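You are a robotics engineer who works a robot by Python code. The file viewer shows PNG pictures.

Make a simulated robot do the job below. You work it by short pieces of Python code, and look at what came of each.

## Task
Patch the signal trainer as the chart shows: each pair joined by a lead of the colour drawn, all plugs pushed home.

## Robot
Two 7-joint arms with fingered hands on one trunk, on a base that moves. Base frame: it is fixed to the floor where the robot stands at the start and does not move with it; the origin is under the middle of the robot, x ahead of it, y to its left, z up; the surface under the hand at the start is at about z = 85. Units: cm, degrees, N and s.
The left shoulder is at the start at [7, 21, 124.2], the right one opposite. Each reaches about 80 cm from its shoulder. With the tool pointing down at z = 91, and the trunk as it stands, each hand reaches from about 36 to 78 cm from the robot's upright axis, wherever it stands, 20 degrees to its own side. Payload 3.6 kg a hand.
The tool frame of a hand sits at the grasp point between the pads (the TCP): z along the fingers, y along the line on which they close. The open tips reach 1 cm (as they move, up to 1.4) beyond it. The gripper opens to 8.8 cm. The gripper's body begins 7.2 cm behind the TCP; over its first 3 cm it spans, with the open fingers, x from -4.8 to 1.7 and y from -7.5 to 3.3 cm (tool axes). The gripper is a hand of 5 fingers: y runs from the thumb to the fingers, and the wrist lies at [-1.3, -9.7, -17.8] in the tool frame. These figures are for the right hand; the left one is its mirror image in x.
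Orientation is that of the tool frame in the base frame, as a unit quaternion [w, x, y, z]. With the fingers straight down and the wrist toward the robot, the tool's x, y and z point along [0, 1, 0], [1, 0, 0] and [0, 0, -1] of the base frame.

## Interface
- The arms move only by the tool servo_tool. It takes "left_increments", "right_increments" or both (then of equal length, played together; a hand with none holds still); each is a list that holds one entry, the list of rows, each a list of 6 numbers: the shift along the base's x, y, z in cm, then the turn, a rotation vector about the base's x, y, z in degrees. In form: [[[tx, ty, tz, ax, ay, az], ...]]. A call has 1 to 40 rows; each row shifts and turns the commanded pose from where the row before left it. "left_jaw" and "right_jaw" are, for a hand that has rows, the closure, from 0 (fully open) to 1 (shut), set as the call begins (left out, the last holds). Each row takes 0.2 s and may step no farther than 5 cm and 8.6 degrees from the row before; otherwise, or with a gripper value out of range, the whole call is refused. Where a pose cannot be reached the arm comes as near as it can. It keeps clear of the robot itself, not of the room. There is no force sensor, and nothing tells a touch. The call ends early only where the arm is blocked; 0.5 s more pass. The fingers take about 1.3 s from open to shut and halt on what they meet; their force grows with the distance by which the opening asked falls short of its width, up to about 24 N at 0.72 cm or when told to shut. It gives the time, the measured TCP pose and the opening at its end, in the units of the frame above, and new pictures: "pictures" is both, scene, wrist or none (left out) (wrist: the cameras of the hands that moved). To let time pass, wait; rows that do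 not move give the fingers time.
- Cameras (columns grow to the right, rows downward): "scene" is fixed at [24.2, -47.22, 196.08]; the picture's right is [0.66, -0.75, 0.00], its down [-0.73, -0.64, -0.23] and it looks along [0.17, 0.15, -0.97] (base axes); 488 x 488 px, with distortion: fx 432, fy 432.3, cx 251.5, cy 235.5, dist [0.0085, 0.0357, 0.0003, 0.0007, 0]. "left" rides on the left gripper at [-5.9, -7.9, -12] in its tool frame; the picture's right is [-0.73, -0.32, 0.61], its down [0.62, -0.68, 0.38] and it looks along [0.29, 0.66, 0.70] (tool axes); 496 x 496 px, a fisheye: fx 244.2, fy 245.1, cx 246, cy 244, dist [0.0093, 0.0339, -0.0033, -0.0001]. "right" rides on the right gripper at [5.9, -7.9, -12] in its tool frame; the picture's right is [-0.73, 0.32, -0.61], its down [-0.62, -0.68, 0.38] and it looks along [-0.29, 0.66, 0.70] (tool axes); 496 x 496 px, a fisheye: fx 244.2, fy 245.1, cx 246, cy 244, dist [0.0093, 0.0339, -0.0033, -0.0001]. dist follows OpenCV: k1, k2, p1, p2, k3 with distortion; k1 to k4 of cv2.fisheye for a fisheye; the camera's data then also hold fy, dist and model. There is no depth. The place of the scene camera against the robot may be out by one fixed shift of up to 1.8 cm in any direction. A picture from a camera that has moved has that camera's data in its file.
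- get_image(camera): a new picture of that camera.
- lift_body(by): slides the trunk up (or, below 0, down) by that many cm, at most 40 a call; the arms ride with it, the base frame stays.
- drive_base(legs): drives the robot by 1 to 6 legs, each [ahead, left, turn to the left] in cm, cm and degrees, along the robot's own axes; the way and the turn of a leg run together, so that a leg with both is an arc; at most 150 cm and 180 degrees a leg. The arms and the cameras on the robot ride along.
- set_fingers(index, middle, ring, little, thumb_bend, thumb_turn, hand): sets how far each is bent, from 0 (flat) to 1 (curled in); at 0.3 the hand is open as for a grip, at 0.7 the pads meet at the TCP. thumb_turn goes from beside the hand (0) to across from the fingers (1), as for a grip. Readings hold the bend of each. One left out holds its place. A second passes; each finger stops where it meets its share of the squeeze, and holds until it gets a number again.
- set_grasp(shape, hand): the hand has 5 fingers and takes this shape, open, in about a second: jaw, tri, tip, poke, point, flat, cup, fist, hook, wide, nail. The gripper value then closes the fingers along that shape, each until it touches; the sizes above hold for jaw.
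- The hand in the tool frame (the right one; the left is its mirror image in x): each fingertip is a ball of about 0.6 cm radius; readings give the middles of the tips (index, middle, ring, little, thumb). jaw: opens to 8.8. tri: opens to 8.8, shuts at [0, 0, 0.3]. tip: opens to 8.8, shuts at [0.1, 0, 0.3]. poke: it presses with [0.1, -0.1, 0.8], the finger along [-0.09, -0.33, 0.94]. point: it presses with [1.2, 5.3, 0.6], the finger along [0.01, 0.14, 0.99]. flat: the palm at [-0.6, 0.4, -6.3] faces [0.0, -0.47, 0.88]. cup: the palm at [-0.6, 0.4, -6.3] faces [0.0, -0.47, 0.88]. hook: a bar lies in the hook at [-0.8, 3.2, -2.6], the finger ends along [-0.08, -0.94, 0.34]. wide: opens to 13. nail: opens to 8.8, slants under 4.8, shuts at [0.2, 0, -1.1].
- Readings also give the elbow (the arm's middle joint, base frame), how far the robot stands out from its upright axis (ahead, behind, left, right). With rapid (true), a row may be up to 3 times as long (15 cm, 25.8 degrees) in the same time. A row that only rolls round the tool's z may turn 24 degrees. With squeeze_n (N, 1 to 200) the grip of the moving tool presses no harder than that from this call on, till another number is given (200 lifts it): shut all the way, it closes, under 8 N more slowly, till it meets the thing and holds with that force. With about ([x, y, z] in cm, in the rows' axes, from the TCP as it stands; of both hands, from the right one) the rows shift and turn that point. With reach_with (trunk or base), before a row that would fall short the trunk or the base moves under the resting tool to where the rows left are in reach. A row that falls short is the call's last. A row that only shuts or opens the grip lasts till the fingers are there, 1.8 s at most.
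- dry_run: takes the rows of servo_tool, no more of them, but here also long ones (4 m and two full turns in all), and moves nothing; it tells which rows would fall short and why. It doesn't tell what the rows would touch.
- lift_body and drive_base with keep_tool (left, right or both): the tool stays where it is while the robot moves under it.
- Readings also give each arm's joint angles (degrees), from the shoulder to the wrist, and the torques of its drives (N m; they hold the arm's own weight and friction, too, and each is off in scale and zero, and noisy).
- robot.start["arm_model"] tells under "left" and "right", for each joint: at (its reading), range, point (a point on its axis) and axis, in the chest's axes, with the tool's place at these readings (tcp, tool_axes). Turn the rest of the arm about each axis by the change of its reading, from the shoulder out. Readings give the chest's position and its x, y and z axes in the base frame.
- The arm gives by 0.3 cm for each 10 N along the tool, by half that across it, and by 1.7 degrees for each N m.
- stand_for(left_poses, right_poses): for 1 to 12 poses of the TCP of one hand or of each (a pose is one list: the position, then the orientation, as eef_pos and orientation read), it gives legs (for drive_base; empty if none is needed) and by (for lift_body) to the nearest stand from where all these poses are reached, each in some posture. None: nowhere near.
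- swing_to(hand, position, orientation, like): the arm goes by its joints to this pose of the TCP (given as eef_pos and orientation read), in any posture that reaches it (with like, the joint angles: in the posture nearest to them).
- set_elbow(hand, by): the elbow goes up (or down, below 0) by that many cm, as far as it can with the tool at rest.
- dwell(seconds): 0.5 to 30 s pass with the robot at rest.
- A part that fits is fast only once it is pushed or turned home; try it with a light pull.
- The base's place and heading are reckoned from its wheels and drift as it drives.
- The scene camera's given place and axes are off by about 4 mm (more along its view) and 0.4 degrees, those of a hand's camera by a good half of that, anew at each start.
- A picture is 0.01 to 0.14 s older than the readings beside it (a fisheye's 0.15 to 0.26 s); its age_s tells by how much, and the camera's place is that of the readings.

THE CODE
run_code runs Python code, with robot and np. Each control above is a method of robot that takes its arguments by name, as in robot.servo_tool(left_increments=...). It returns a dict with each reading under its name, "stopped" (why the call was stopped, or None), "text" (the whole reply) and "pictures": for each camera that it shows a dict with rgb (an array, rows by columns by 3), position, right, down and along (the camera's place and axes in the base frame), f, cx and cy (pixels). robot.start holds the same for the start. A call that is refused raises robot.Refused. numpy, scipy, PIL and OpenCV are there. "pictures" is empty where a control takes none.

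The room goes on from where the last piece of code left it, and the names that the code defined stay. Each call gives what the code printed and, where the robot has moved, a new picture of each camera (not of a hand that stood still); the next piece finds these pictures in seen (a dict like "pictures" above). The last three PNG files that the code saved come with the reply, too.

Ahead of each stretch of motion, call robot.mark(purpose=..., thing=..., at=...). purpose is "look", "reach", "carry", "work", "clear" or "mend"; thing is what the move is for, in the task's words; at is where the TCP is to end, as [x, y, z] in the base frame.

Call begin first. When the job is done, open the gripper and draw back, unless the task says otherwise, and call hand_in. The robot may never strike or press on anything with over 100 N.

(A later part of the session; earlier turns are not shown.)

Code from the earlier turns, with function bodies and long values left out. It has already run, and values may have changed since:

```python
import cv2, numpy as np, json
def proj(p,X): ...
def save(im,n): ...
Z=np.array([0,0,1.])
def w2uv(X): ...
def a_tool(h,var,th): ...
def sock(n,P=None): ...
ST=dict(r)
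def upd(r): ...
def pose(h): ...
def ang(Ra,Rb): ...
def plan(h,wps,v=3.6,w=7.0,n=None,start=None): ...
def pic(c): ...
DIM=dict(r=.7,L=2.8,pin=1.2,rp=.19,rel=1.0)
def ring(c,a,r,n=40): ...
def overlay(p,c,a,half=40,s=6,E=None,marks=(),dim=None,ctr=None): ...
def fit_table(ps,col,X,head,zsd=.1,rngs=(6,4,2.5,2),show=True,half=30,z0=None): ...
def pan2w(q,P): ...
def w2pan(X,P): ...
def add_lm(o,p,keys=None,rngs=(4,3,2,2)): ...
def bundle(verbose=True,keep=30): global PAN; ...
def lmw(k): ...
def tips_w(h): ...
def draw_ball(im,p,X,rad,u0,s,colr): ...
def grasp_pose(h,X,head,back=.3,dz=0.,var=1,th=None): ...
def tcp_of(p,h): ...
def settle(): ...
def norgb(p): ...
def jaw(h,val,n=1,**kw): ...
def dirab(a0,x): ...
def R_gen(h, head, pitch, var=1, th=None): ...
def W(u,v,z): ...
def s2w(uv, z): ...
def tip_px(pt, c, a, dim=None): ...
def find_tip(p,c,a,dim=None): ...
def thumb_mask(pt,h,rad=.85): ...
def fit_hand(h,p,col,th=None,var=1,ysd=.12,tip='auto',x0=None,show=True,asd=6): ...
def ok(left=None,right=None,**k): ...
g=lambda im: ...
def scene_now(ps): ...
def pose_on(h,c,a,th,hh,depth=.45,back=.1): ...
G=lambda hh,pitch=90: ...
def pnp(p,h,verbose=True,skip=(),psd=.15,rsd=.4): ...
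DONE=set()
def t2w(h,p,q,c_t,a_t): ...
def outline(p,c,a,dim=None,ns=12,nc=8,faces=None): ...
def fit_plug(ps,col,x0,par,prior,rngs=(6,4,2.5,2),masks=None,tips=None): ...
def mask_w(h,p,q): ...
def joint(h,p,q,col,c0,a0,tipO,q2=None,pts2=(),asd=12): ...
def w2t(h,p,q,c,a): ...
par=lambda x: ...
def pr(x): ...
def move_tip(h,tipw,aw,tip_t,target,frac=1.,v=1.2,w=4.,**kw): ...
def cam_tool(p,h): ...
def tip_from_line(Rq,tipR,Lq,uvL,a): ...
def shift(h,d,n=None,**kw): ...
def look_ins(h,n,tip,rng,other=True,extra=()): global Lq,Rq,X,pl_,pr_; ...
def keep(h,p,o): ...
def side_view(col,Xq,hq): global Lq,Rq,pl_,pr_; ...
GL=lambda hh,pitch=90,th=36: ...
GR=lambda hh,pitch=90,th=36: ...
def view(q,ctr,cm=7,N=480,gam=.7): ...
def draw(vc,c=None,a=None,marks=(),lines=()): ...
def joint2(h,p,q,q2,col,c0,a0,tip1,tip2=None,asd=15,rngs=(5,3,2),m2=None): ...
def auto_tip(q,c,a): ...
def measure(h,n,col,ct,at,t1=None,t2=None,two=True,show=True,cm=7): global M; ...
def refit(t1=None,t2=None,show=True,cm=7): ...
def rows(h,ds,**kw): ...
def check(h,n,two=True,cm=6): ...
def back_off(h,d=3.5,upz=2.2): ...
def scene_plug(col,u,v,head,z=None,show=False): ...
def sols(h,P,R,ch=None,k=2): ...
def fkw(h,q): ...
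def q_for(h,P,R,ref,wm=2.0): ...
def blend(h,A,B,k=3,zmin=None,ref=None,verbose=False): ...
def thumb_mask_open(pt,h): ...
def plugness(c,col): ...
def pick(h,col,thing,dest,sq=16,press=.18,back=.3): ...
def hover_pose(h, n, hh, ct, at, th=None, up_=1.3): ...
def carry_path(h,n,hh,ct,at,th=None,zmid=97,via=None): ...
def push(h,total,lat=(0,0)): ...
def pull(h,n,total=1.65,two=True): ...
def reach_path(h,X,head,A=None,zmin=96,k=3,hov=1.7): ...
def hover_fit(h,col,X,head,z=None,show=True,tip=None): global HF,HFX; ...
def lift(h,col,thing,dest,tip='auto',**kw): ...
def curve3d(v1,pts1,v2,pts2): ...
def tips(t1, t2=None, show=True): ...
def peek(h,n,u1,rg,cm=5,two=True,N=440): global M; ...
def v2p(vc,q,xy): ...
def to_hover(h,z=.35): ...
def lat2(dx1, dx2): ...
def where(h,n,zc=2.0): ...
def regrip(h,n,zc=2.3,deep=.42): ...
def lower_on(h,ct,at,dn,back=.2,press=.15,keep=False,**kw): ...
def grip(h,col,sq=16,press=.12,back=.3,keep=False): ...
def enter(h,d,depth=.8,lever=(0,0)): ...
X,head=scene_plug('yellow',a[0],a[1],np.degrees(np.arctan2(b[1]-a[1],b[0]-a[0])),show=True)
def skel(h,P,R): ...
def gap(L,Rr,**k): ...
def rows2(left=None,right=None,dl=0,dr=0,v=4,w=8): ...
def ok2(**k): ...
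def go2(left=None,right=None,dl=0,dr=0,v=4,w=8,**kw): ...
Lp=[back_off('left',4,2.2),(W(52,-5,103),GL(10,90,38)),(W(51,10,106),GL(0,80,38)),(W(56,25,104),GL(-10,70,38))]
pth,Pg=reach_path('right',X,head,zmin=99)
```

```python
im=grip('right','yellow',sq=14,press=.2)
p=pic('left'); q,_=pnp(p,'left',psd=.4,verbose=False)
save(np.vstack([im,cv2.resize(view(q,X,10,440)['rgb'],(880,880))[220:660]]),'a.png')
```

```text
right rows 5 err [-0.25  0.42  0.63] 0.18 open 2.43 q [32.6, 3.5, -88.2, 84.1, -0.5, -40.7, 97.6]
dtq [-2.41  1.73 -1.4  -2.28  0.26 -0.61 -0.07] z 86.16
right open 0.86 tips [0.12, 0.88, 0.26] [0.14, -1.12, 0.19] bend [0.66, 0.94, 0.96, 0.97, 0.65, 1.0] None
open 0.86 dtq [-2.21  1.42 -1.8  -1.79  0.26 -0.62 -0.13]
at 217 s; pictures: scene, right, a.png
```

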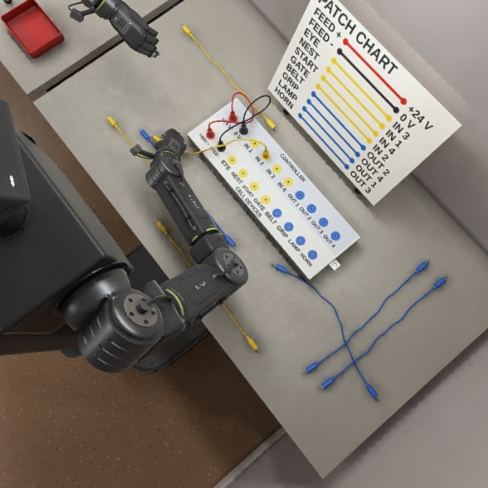

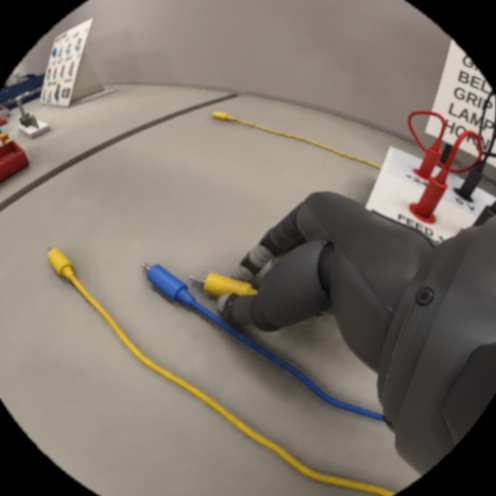

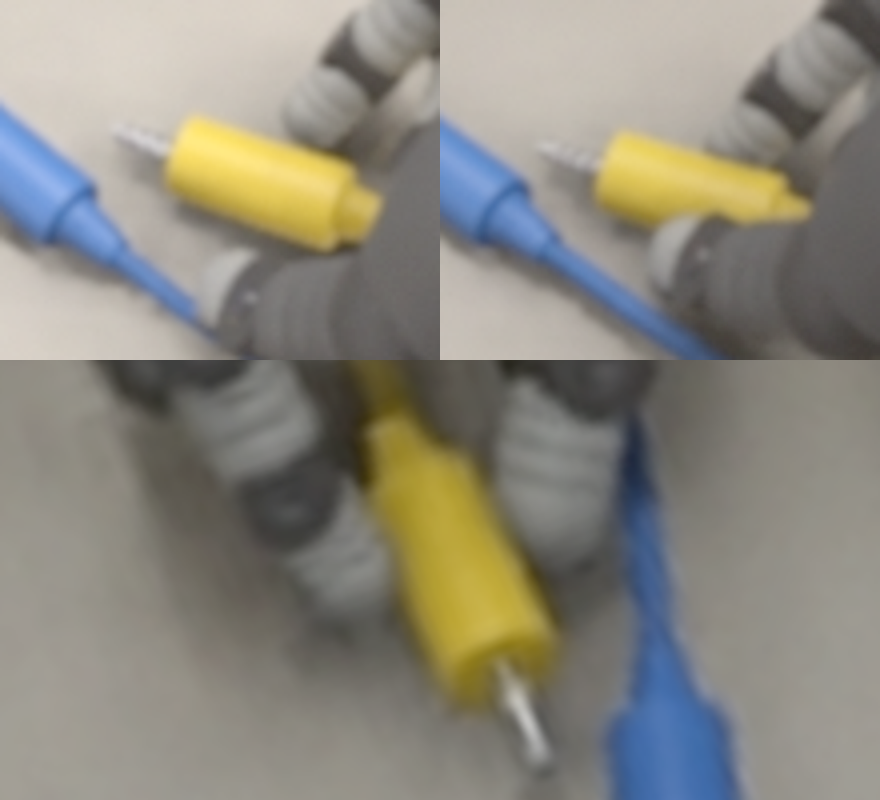

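```python
ct,at=lift('right','yellow','free plug of the yellow lead to GATE','GATE',squeeze_n=14)
print(ct,at,a_tool('right',1,38))
p=pic('left'); q,_=pnp(p,'left',psd=.4,verbose=False)
save(view(q,W(52,2,92),40,800)['rgb'],'b.png')
```

```text
open 0.69
in hand c [ 0.1  -0.18  0.74] a [ 0.75 -0.06  0.66] dang [ 3.24 -3.52] n 23 rms 0.29 | ahead 0.40, outward 0.28, y -0.16 sd [0.03 0.07 0.11 0.92 0.68] tip [189.13 279.19]
[ 0.1  -0.18  0.74] [ 0.75 -0.06  0.66] [0.79 0.   0.62]
at 218 s; pictures: scene, right, a.png, b.png
```

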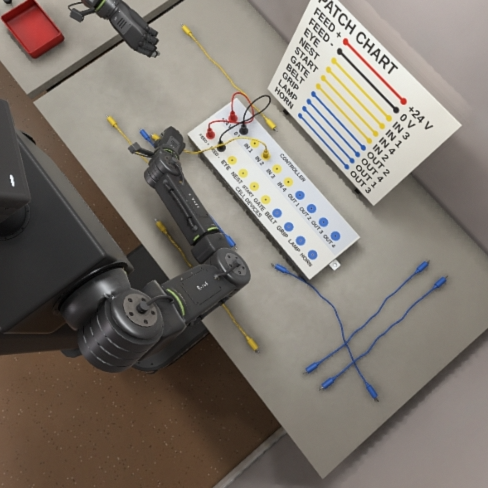

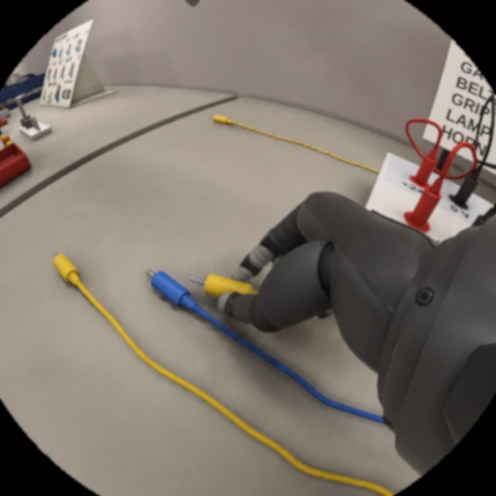

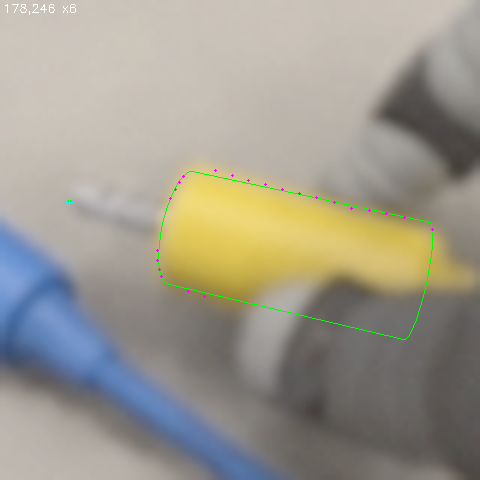

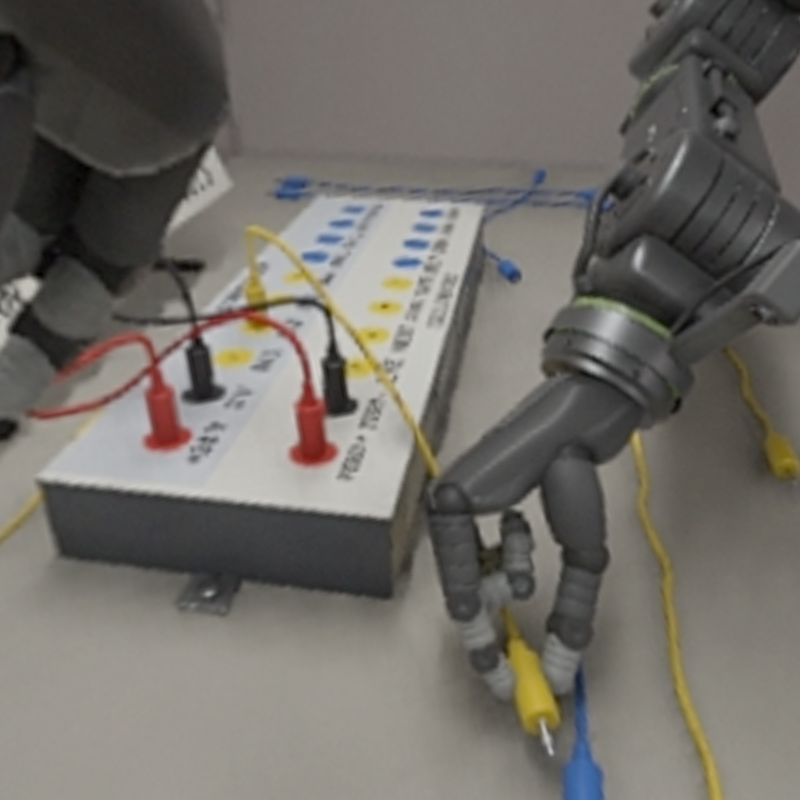

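```python
CT={h:cam_tool(pic(h),h) for h in ('left','right')}
def viewer(h,P,R,n):
    pt=CT[h]; S=sock(n) if isinstance(n,str) else n; x=R.T@(S+Z-P); uv=proj(pt,x[None])[0]; c=P+R@pt['position']; d=w2uv(S-c)
    print(h,'px',np.round(uv),'dist %.0f az %.0f el %.0f'%(np.linalg.norm(d),np.degrees(np.arctan2(d[1],d[0])),np.degrees(np.arcsin(-d[2]/np.linalg.norm(d)))),'cam',w2uv(c),sols(h,P,R))
for P,R in [(W(50,4,99),GL(-45,60,38)),(W(48,4,98),GL(-45,45,38)),(W(47,4,97),GL(-60,45,38)),(W(47,5,97),GL(-30,70,38))]:
    viewer('left',P,R,'GATE')
B=hover_pose('right','GATE',20,ct,at,38); viewer('right',*B,'GATE')
pth=carry_path('right','GATE',20,ct,at,th=38,zmid=96)
for P,R in pth: print(w2uv(P),w2uv(R@at),w2uv(R[:,2]))
```

```text
left px [210. 309.] dist 40 az -78 el 26 cam [ 48.38  16.7  108.04] [[79, 56, -106, 112, 118, -48, -107, 32], [79, 56, -106, 112, -62, 48, 73, 32]]
left px [167. 325.] dist 39 az -77 el 29 cam [ 48.28  14.8  109.35] [[91, 47, -121, 109, 124, -51, -99, 26], [91, 47, -121, 109, -56, 51, 81, 26]]
left px [161. 372.] dist 38 az -80 el 29 cam [ 50.07  14.36 108.35] [[90, 43, -120, 106, 124, -59, -110, 22], [90, 43, -120, 106, -56, 59, 70, 22]]
left px [215. 281.] dist 42 az -67 el 20 cam [ 40.92  17.56 104.14] [[10, 58, -35, 125, 84, -55, -94, 19], [10, 58, -35, 125, -96, 55, 86, 19]]
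right px [185. 278.] dist 18 az 50 el 26 cam [ 45.69 -30.64  97.8 ] [[60, 58, -103, 114, 19, -3, -27, 30], [44, 58, -84, 114, -111, 10, 98, 30]]
right [ 35.  14. -84.  99.   7. -45.  92.] [  69.   59. -113.  118.  -26.   -5.   22.]
[46.69  8.5  90.29] [-0.34  0.94 -0.06] [-0.18  0.59 -0.79]
[50.36 -0.65 94.  ] [-0.51  0.67 -0.54] [ 0.15  0.36 -0.92]
[53.   -9.93 96.  ] [-0.32  0.28 -0.91] [ 0.51  0.23 -0.83]
[ 54.24 -18.74  96.21] [ 0.07 -0.04 -1.  ] [ 0.74  0.27 -0.62]
[ 55.18 -18.4   94.71] [ 0.07 -0.04 -1.  ] [ 0.74  0.27 -0.62]
at 218 s; pictures: none, as the robot has not moved
```

```python
for P,R in [(W(50,8,101),GL(-10,70,38)),(W(49,6,99),GL(-10,60,38)),(W(48,4,98),GL(0,60,38)),(W(48,4,98),GL(-10,80,38)),(W(48,4,98),GL(10,50,38))]:
    viewer('left',P,R,'GATE')
for i,(u,v,z) in ((1,(48,-1,94)),(2,(50,-11,96.5))): pth[i]=(W(u,v,z),pth[i][1])
Lp=[(W(51,14,103),GL(-8,68,38)),(W(48,4,99),GL(-5,65,38))]
ok2(left=Lp,right=pth,dl=7,v=3.2,w=7)
```

```text
left px [235. 206.] dist 43 az -66 el 24 cam [ 39.99  17.72 108.14] [[0, 53, -16, 131, 71, -60, -73, 13], [0, 53, -16, 131, -109, 60, 107, 13]]
left px [214. 221.] dist 41 az -65 el 26 cam [ 40.39  15.48 108.04] [[18, 59, -39, 127, 74, -56, -61, 17], [18, 59, -39, 127, -106, 56, 119, 17]]
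left px [216. 206.] dist 39 az -59 el 26 cam [ 37.87  11.84 107.04] [[2, 43, -24, 132, 55, -68, -52, 12], [2, 43, -24, 132, -125, 68, 128, 12]]
left px [237. 220.] dist 40 az -60 el 19 cam [ 36.95  13.91 103.03] [[-16, 25, -5, 134, 54, -68, -92, 10], [-16, 25, -5, 134, -126, 68, 88, 10]]
left px [218. 186.] dist 38 az -59 el 29 cam [ 38.36  10.26 108.66] [[14, 51, -36, 130, 57, -64, -32, 14], [14, 51, -36, 130, -123, 64, 148, 14]]
rows 22 gap [23, 23, 23, 24, 25, 26, 26, 27, 26, 25, 23, 21, 19, 17, 15, 14, 14, 15, 17, 18, 20, 21, 21]
every row is in reach
at 218 s; pictures: scene
```

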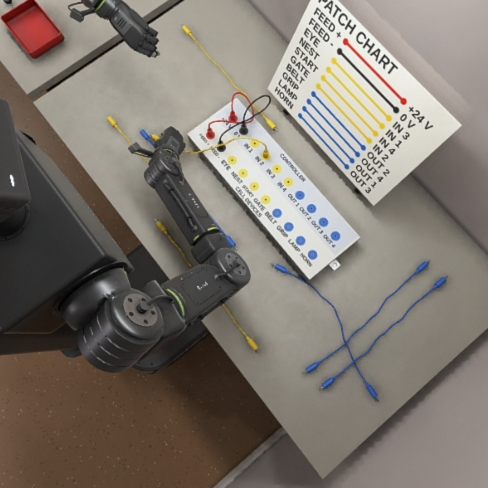

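```python
Lp=[(W(53,16,103),GL(-11,72,38)),(W(51.5,7,101),GL(-13,75,38))]
viewer('left',*Lp[-1],'GATE')
go2(left=Lp,right=pth,dl=9,v=3.2,w=7)
ct,at=measure('right','GATE','yellow',ct,at)
```

```text
left px [244. 204.] dist 42 az -68 el 24 cam [ 41.45  17.36 107.11] [[-2, 44, -11, 129, 70, -65, -82, 15], [-2, 44, -11, 129, -110, 65, 98, 15]]
left rows 22 err [-0.09 -0.04 -0.16] 0.15 open 2.82 q [86.5, 71.9, -120.0, 128.9, 72.4, -15.0, -58.4]
right rows 22 err [-0.06  0.15 -0.14] 0.49 open 0.53 q [66.6, 56.0, -111.9, 114.2, -37.3, -5.3, 32.5]
GATE tip-socket [-0.39  0.22  1.25] axis [ 0.05 -0.09 -0.99] tilt 6 | tool [ 0.   -0.33  0.57] [ 0.78 -0.1   0.62] n 36 rms 0.35 socks 10 8 open 0.53 tq [9.06, 2.33, 5.04, 1.83, -0.02, -0.11, 0.0] t 223.4
at 223 s; pictures: scene, right, left, a.png
```

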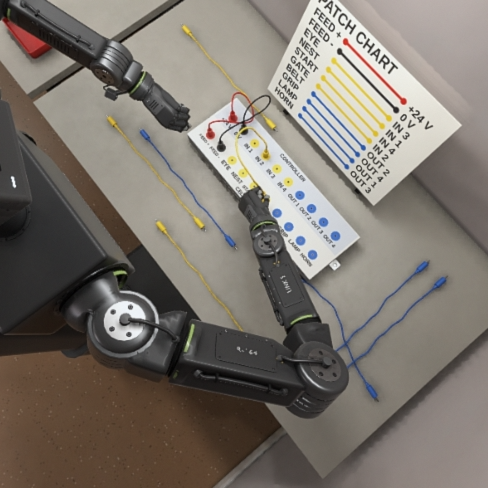

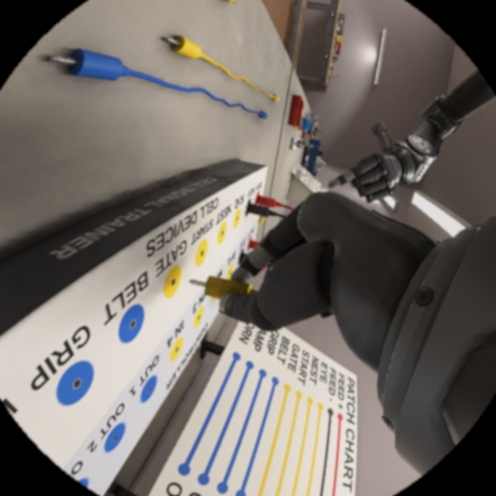

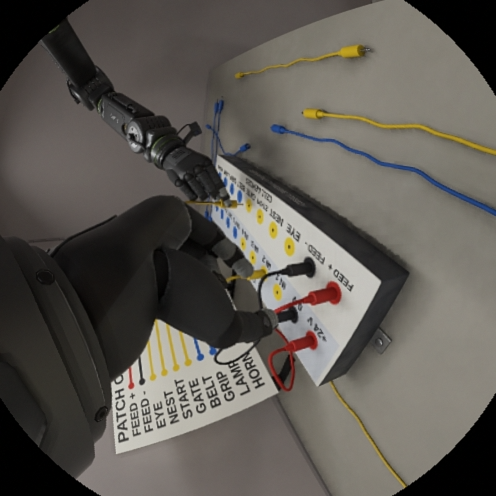

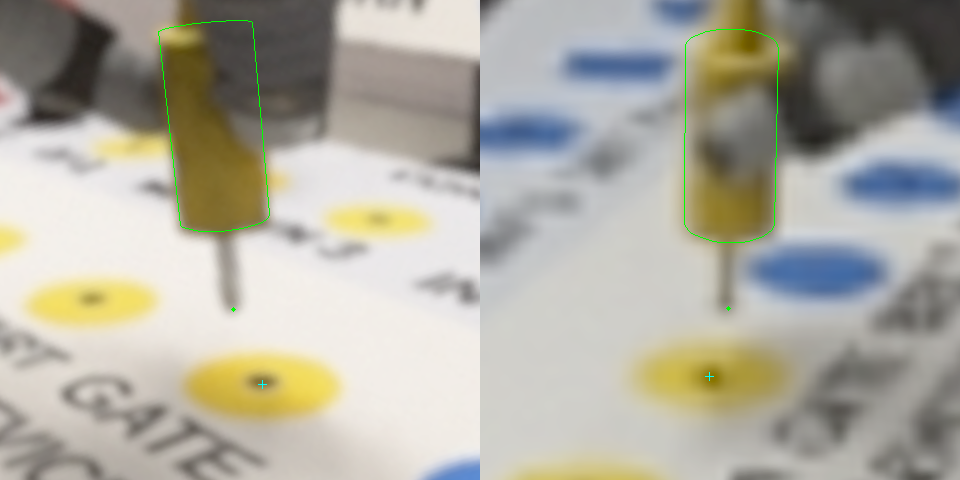

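```python
tips((231,311),(726,311))
robot.mark(purpose='work',thing='yellow plug into GATE',at=[float(x) for x in sock('GATE')+[0,0,1.5]])
to_hover('right',.3); peek('right','GATE',M['t1'],M['rg'])
```

```text
tip-socket [-0.38  0.28  1.2 ] range 16.84 [189.32 280.31]
GATE tip-socket [ 0.02 -0.07  0.36] socks 10 9 open 0.53 tq [9.9, 1.76, 4.7, 2.23, 0.08, -0.14, 0.03] t 225.0
at 225 s; pictures: scene, right, a.png
```

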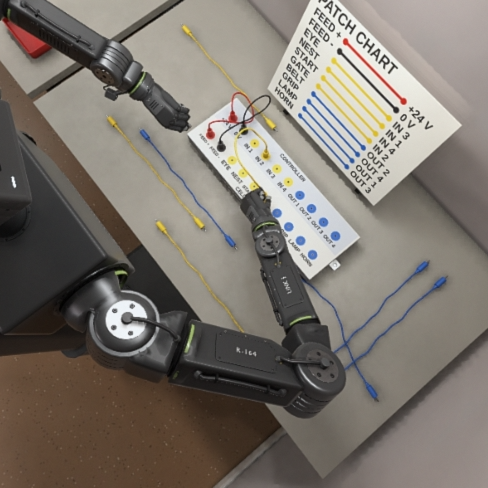

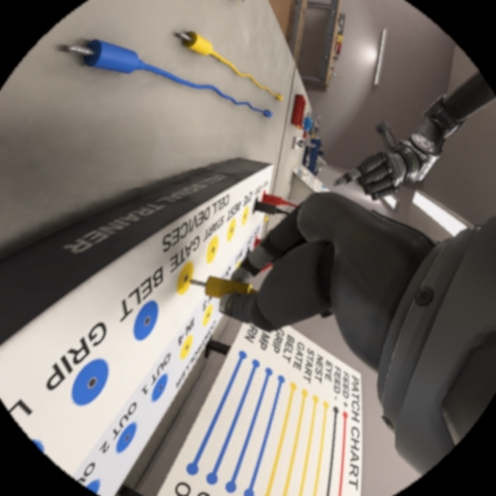

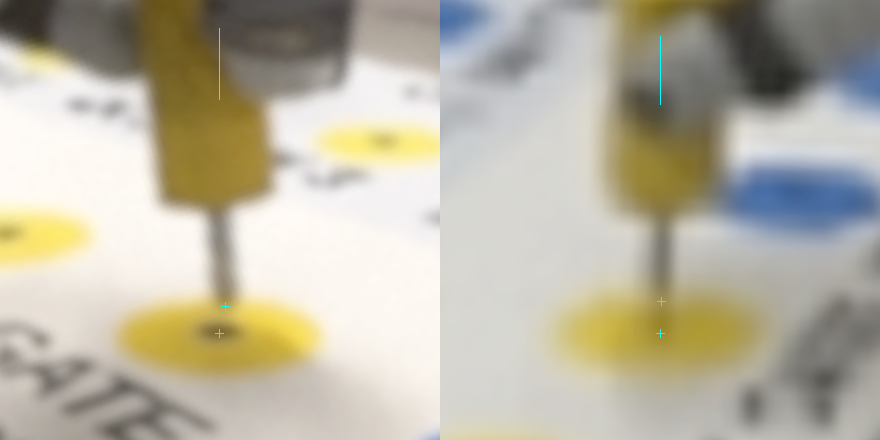

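```python
t0=np.array(ST['right_joint torques'])
enter('right',np.r_[lat2(7,0),-.36],depth=.85,lever=(.08,-.18))
im=check('right','GATE'); print(np.array(ST['right_joint torques'])-t0); save(im,'a.png')
```

```text
corr uv [-0.04  0.09]
GATE open 0.5 tq [6.91, 3.09, 2.88, -0.11, 0.16, -0.04, 0.1] z 92.86 t 226.5
[-2.99  1.33 -1.82 -2.34  0.08  0.1   0.07]
at 227 s; pictures: scene, right, a.png
```

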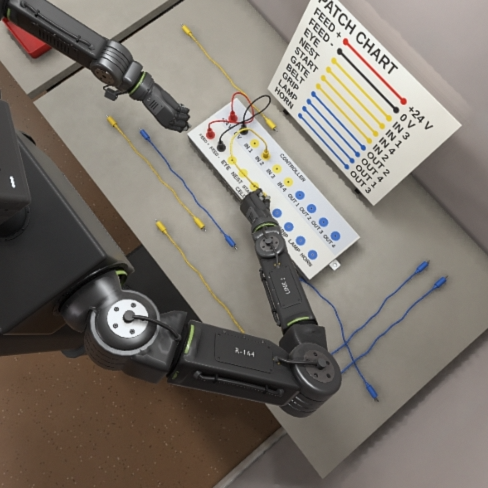

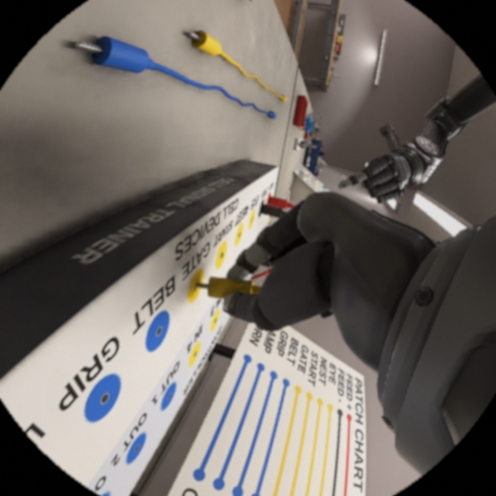

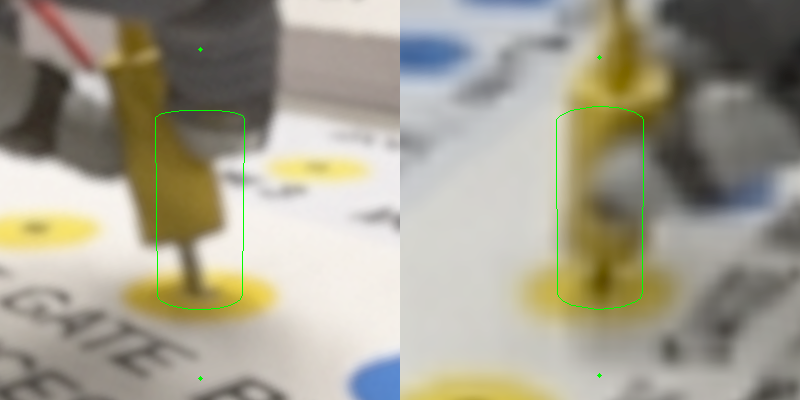

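```python
rows('right',[W(.22,-.22,.04),W(.22,-.22,-.04),W(0,0,-.15)])
im=check('right','GATE'); print(np.array(ST['right_joint torques'])-t0); save(im,'a.png')
```

```text
GATE open 0.55 tq [8.63, 4.74, 4.38, 0.0, -0.03, -0.62, -0.07] z 92.6 t 227.9
[-1.27  2.98 -0.32 -2.23 -0.11 -0.48 -0.1 ]
at 228 s; pictures: scene, right, a.png
```

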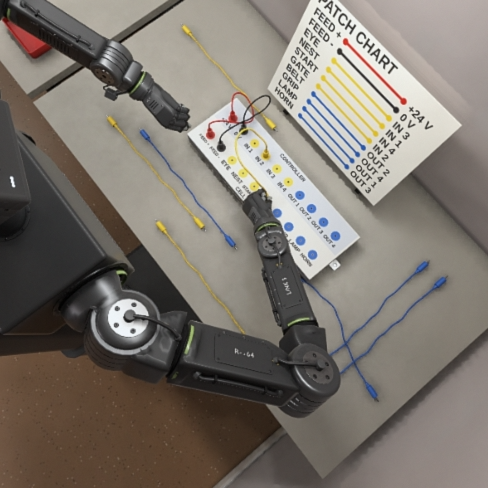

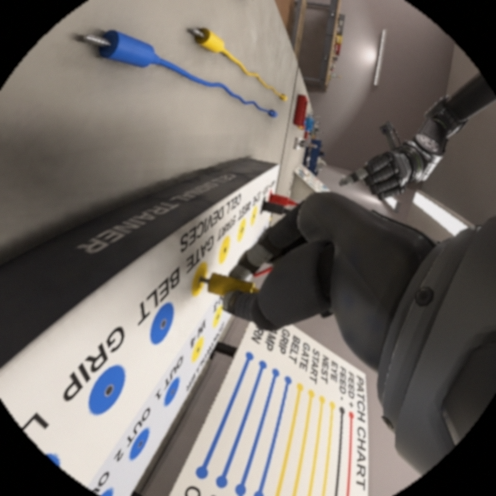

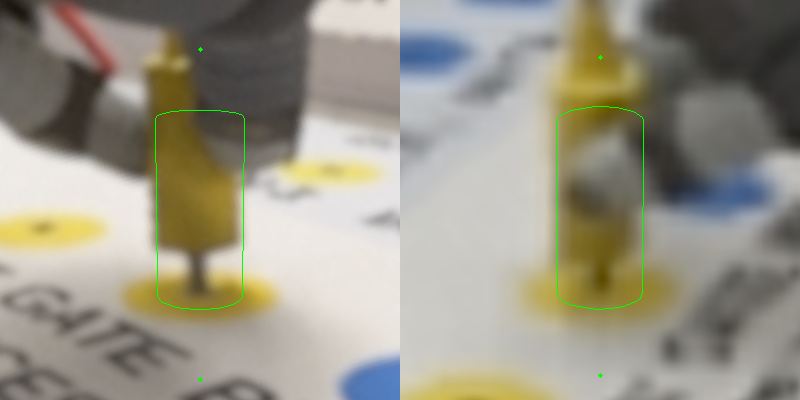

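```python
push('right',1.6,lat=(0.05,-.05))
im=check('right','GATE'); print(np.array(ST['right_joint torques'])-t0); save(im,'a.png')
```

```text
GATE open 0.39 tq [3.67, 4.87, -0.73, -3.4, 0.09, -0.18, 0.13] z 91.55 t 229.0
[-6.23  3.11 -5.43 -5.63  0.01 -0.04  0.1 ]
at 229 s; pictures: scene, right, a.png
```

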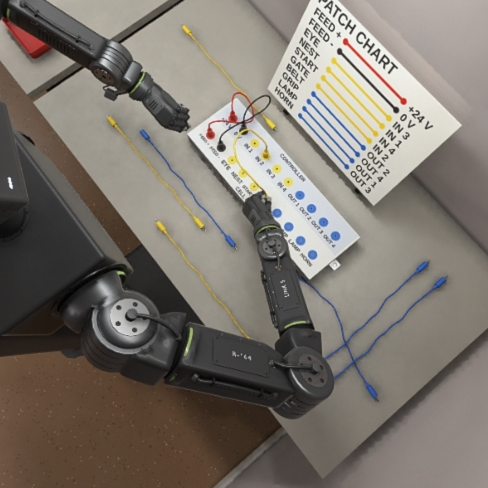

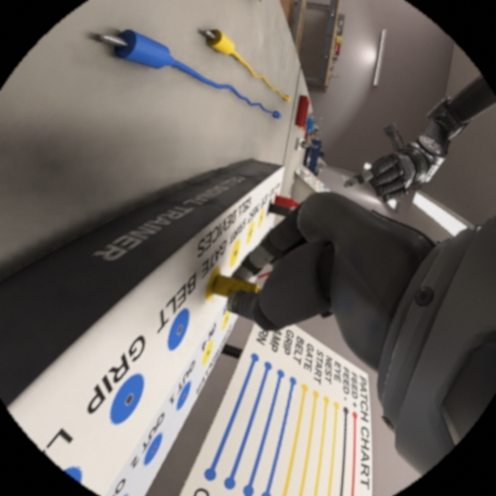

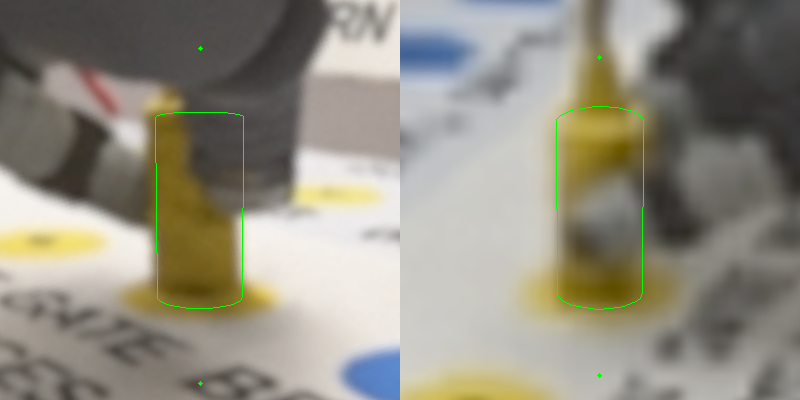

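```python
def foot(h,n,cm=3.2,N=480):
    q,_=pnp(pic(h),h,psd=.4,verbose=False,skip=(n,)); S=sock(n); v=view(q,S+.6*Z,cm,N); return np.hstack([g(v['rgb']),draw(v,S+Z*DIM['L']/2,-Z)])
save(foot('right','GATE'),'a.png')
```

```text
at 229 s; pictures: a.png
```

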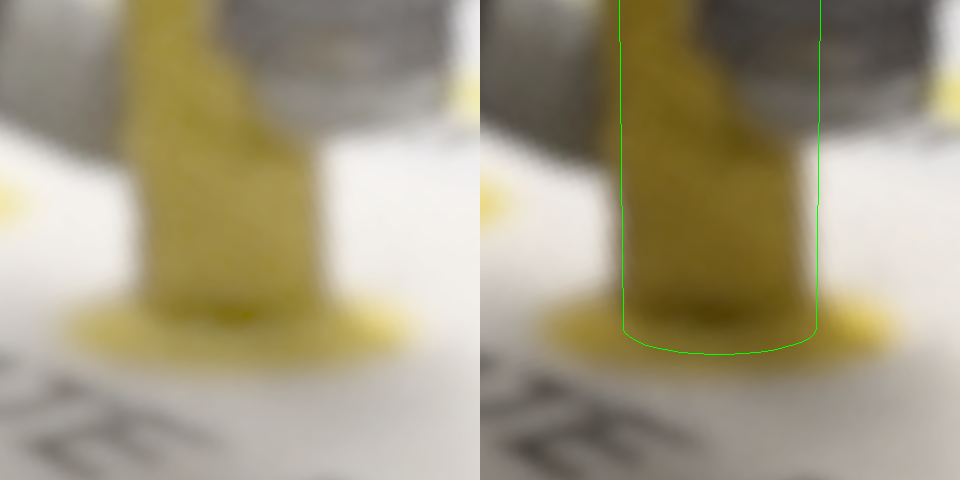

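```python
rows('right',[W(.1,-.1,-.25),W(0,0,-.3)],squeeze_n=24)
im=check('right','GATE'); print(np.array(ST['right_joint torques'])-t0); save(np.vstack([im,foot('right','GATE',N=400)]),'a.png')
```

```text
GATE open 0.34 tq [2.23, 5.07, -1.61, -4.86, 0.08, -0.35, 0.12] z 91.2 t 229.8
[-7.67  3.31 -6.31 -7.09  0.   -0.21  0.09]
at 230 s; pictures: scene, right, a.png
```

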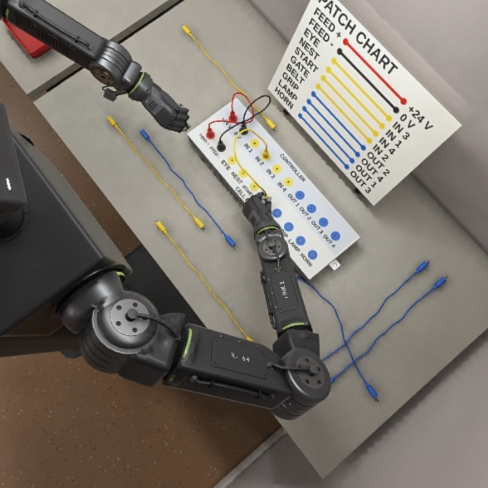

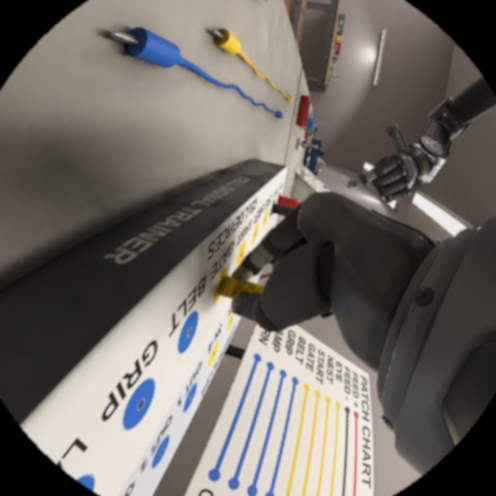

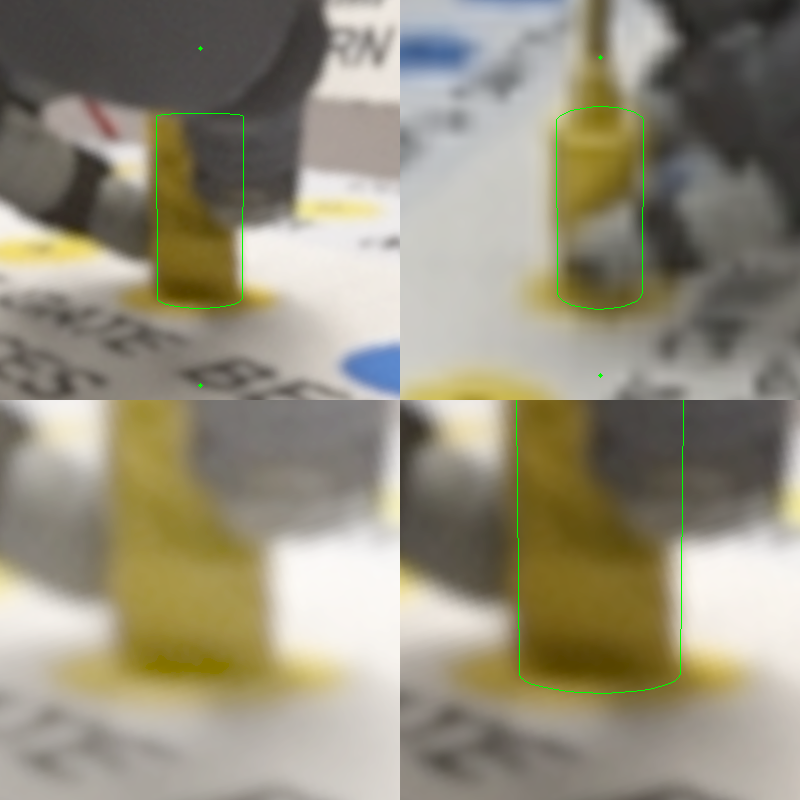

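```python
im=pull('right','GATE',1.65); print(np.array(ST['right_joint torques'])-t0); save(np.vstack([im,foot('right','GATE',N=400)]),'a.png')
```

```text
GATE open 0.33 tq [13.26, 3.68, 7.84, 0.85, -0.13, -1.23, -0.18] z 91.84 t 231.0
[ 3.36  1.92  3.14 -1.38 -0.21 -1.09 -0.21]
at 231 s; pictures: scene, right, a.png
```

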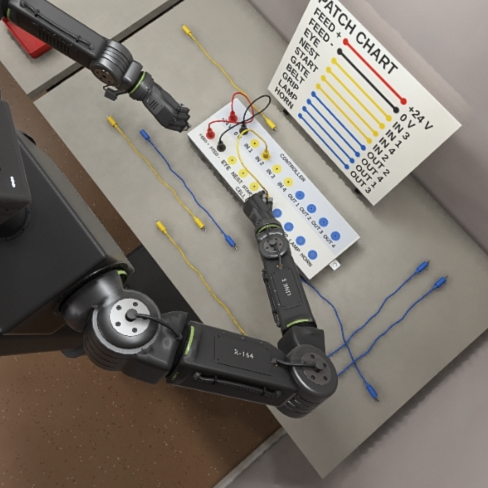

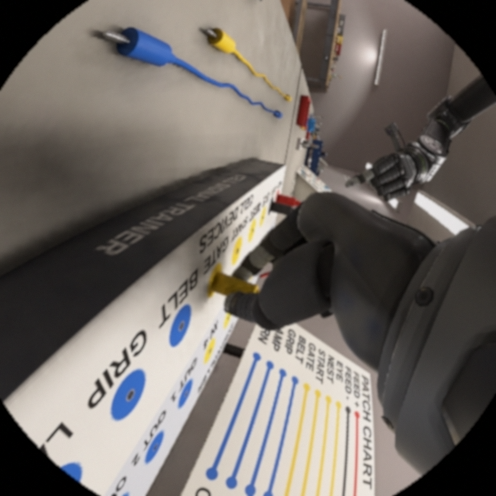

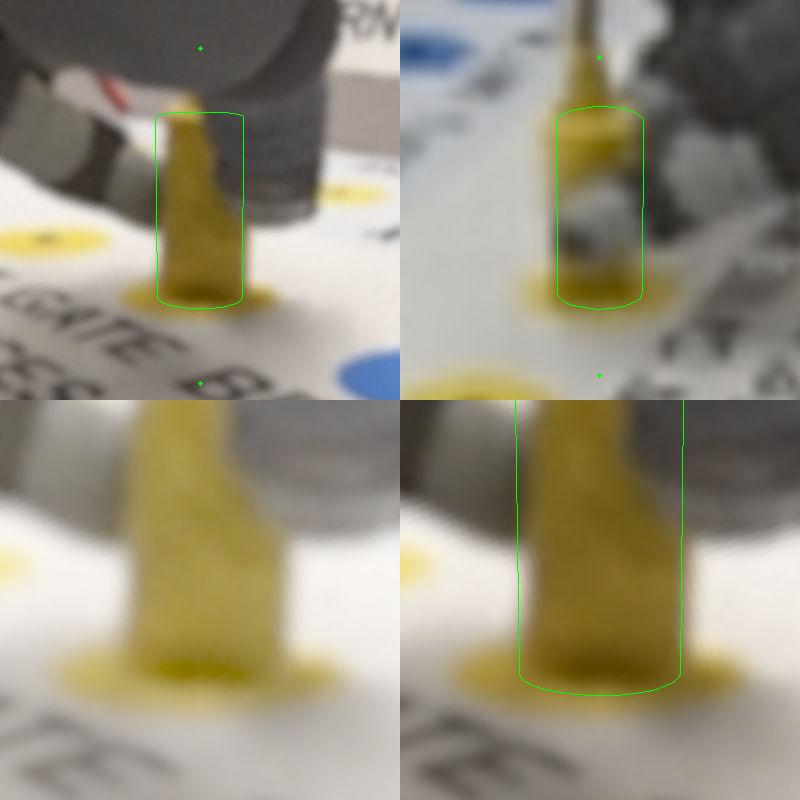

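```python
robot.mark(purpose='clear',thing='yellow plug in GATE',at=ST['right_eef_pos'])
jaw('right',.69); settle()
im=check('right','GATE'); 
pl=pic('left'); q,_=pnp(pl,'left',psd=.4,verbose=False)
ims=[draw(view(q,sock(n)+1.5*Z,6,400),sock(n)+Z*DIM['L']/2,-Z) for n in ('IN2','FEED-')]
save(np.vstack([im,foot('right','GATE',N=400),np.hstack(ims)]),'a.png')
```

```text
right open 2.93 tips [0.05, 2.01, 0.27] [-0.01, -1.99, 0.21] bend [0.57, 0.94, 0.96, 0.97, 0.57, 1.0] None
GATE open 2.93 tq [8.93, 2.8, 4.91, 2.04, 0.06, -0.02, 0.01] z 91.98 t 232.6
at 233 s; pictures: scene, right, a.png
```

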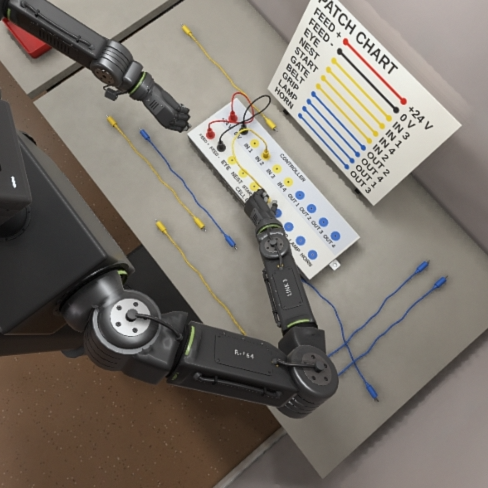

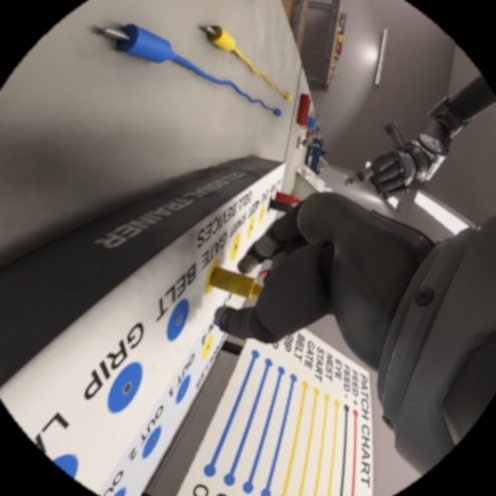

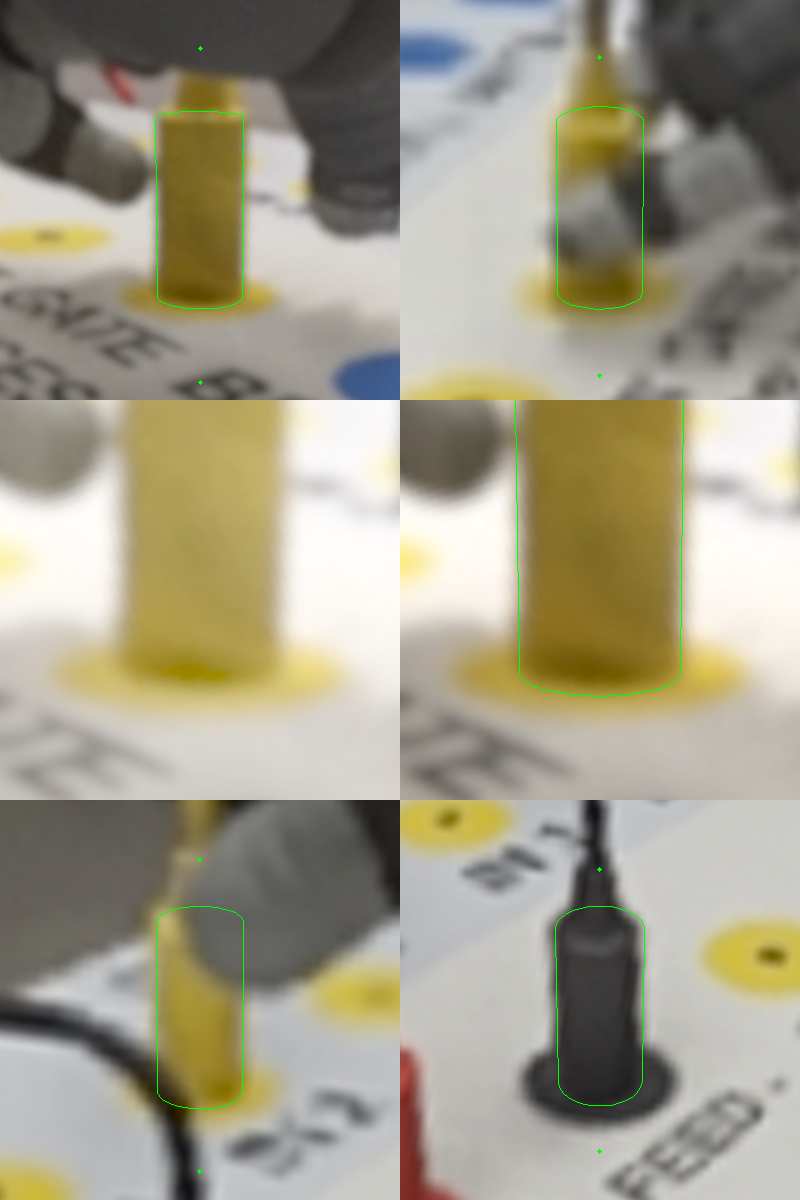

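```python
DONE.add('GATE')
X,head=scene_plug('yellow',39.3,-11.5,-90)
viewer('right',W(62,-28,97),GR(10,90,38),'IN1')
Rp=[back_off('right',2.8,2.0),(W(54,-26,96.5),GR(15,90,38)),(W(62,-28,97),GR(10,90,38))]
pth,Pg=reach_path('left',X,head,zmin=96)
for P,R in pth: print(w2uv(P),w2uv(R[:,2]))
ok2(left=pth,right=Rp,dl=3)
```

```text
plug uvz [ 39.19 -11.55  85.76] head(table) -87.8 n 34 rms 0.15 sd [0.02 0.04 0.02 1.82]
right px [252. 173.] dist 38 az 69 el 15 cam [ 50.53 -38.41 100.09] [[39, 64, -69, 105, 104, -15, -112, 39], [57, 65, -91, 105, -52, 8, 50, 39]]
left [  83.   72. -116.  128.   72.  -16.  -58.] [  50.   38. -116.  130.  159.   67.  -41.]
[ 47.92   0.05 100.13] [ 0.35 -0.45 -0.82]
[45.78 -4.76 99.16] [ 0.2  -0.64 -0.74]
[43.72 -7.97 96.28] [ 0.13 -0.69 -0.71]
[ 39.87 -10.06  91.97] [ 0.02 -0.62 -0.79]
[ 39.17 -11.08  87.67] [ 0.02 -0.62 -0.79]
rows 23 gap [25, 25, 26, 28, 31, 31, 31, 30, 29, 28, 27, 27, 26, 25, 25, 25, 25, 25, 25, 25, 26, 27, 28, 29]
every row is in reach
at 233 s; pictures: scene
```

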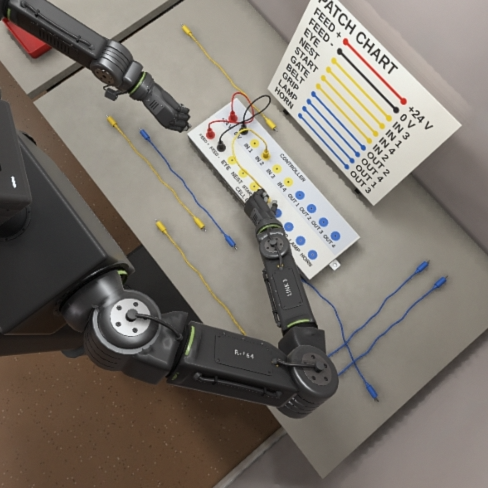

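```python
print(sols('left',Pg,pth[-1][1]))
robot.mark(purpose='reach',thing='yellow lead for IN1',at=[float(x) for x in Pg])
go2(left=pth,right=Rp,dl=2,left_jaw=.71)
hover_fit('left','yellow',X,head)
```

```text
[[-32, 7, -28, 118, 2, -36, 38, 26], [33, 36, -105, 118, 152, 58, -46, 12]]
left rows 22 err [-0.15 -0.04  0.27] 0.52 open 2.23 q [5.2, 37.7, -73.2, 122.5, 156.9, 50.0, -74.2]
right rows 22 err [-0.02 -0.01 -0.11] 0.19 open 2.9 q [65.1, 64.4, -101.5, 106.0, -34.6, 4.5, 35.0]
plug [ 39.37 -11.64  85.79] head -89.7 tool [0.88 0.42 1.94] n 22 rms 0.24 tip [292.9  288.69]
at 238 s; pictures: scene, right, left, a.png
```

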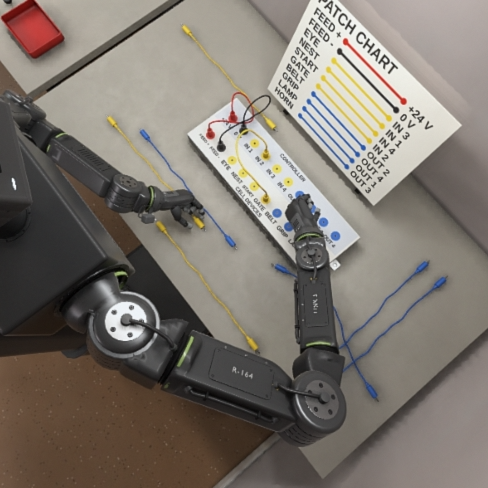

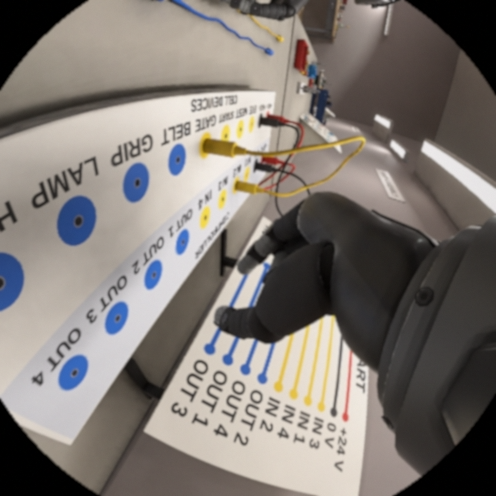

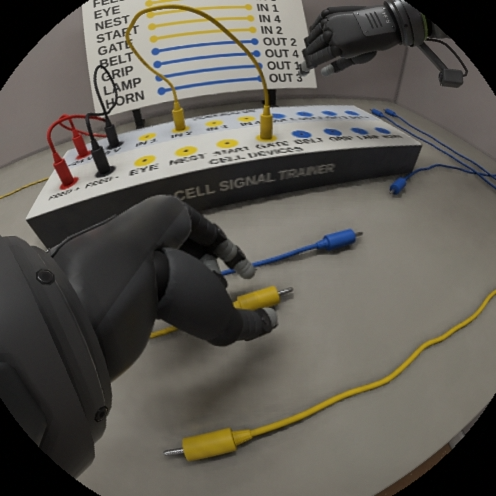

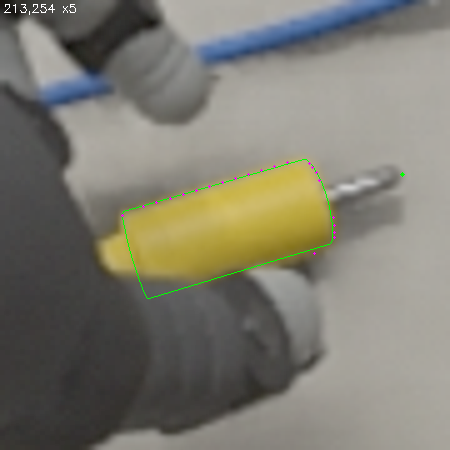

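```python
pl=pic('left'); ql,_=pnp(pl,'left',psd=.4,verbose=False); pr_=pic('right'); qr,_=pnp(pr_,'right',psd=.4,verbose=False)
v1=view(ql,W(60,-10,98),26,600); v2=view(qr,W(60,-10,98),26,600)
save(np.hstack([v1['rgb'],v2['rgb']]),'a.png')
print(w2uv(ql['position']),w2uv(qr['position']))
```

```text
[ 30.86  -8.71 101.22] [ 50.28 -38.    99.89]
at 238 s; pictures: a.png
```

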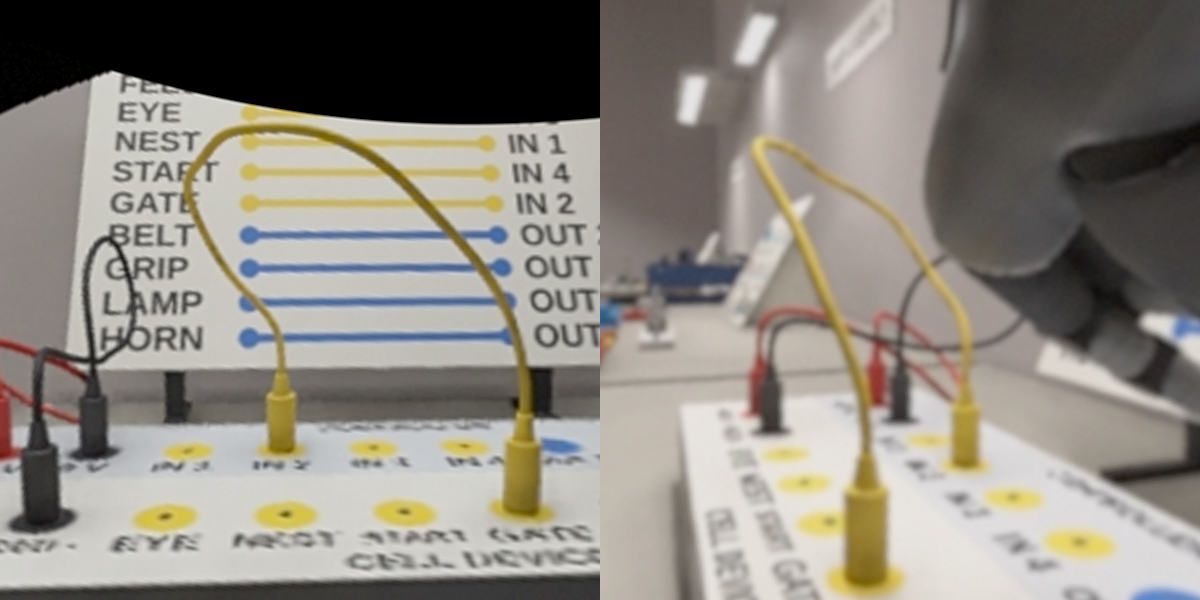

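```python
p1=[(281,360),(268,312),(225,262),(197,220),(188,185),(205,150),(245,130),(290,128),(350,148),(420,200),(480,265),(515,330),(527,400)]
p2=[(x-600,y) for x,y in [(966,380),(962,325),(930,270),(890,215),(840,185),(800,155),(770,142),(758,155),(790,210),(830,300),(855,365),(866,430),(866,460)]]
cv=curve3d(v1,p1,v2,p2); print(np.round([w2uv(x) for x in cv],1))
im=grip('left','yellow',sq=14,press=.2); save(im,'a.png')
```

```text
[[ 63.5  -9.2  94.6]
 [ 58.   -9.2  95.8]
 [ 63.4  -8.6  97. ]
 [ 57.3  -8.6  97.8]
 [ 62.6  -6.6  99.5]
 [ 56.7  -7.   99.8]
 [ 61.5  -5.5 101.4]
 [ 56.2  -6.  101.4]
 [ 59.5  -5.3 102.8]
 [ 55.6  -5.8 102.7]
 [ 57.2  -6.3 104. ]
 [ 54.8  -6.5 103.8]
 [ 55.5  -7.9 104.6]
 [ 54.5  -7.9 104.4]
 [ 54.7  -9.4 104.5]
 [ 54.6  -9.4 104.5]
 [ 55.1 -11.6 103.9]
 [ 53.9 -11.4 103.8]
 [ 56.7 -14.5 102.1]
 [ 54.2 -13.9 102.1]
 [ 58.4 -17.4  99.5]
 [ 54.8 -16.2  99.8]
 [ 58.9 -19.1  96.8]
 [ 55.5 -17.9  97.3]
 [ 55.9 -18.6  94.6]]
left rows 5 err [0.09 0.14 0.09] 0.26 open 2.27 q [5.0, 36.8, -72.9, 118.0, 155.5, 46.4, -72.5]
dtq [-1.6   0.4  -1.12 -1.78  0.23  0.37 -0.02] z 85.97
left open 0.8 tips [-0.24, 0.78, 0.35] [-0.13, -1.12, 0.25] bend [0.67, 0.95, 0.97, 0.98, 0.65, 1.0] None
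open 0.8 dtq [-1.    0.08 -0.69 -1.52  0.19  0.32 -0.01]
at 241 s; pictures: scene, left, a.png
```

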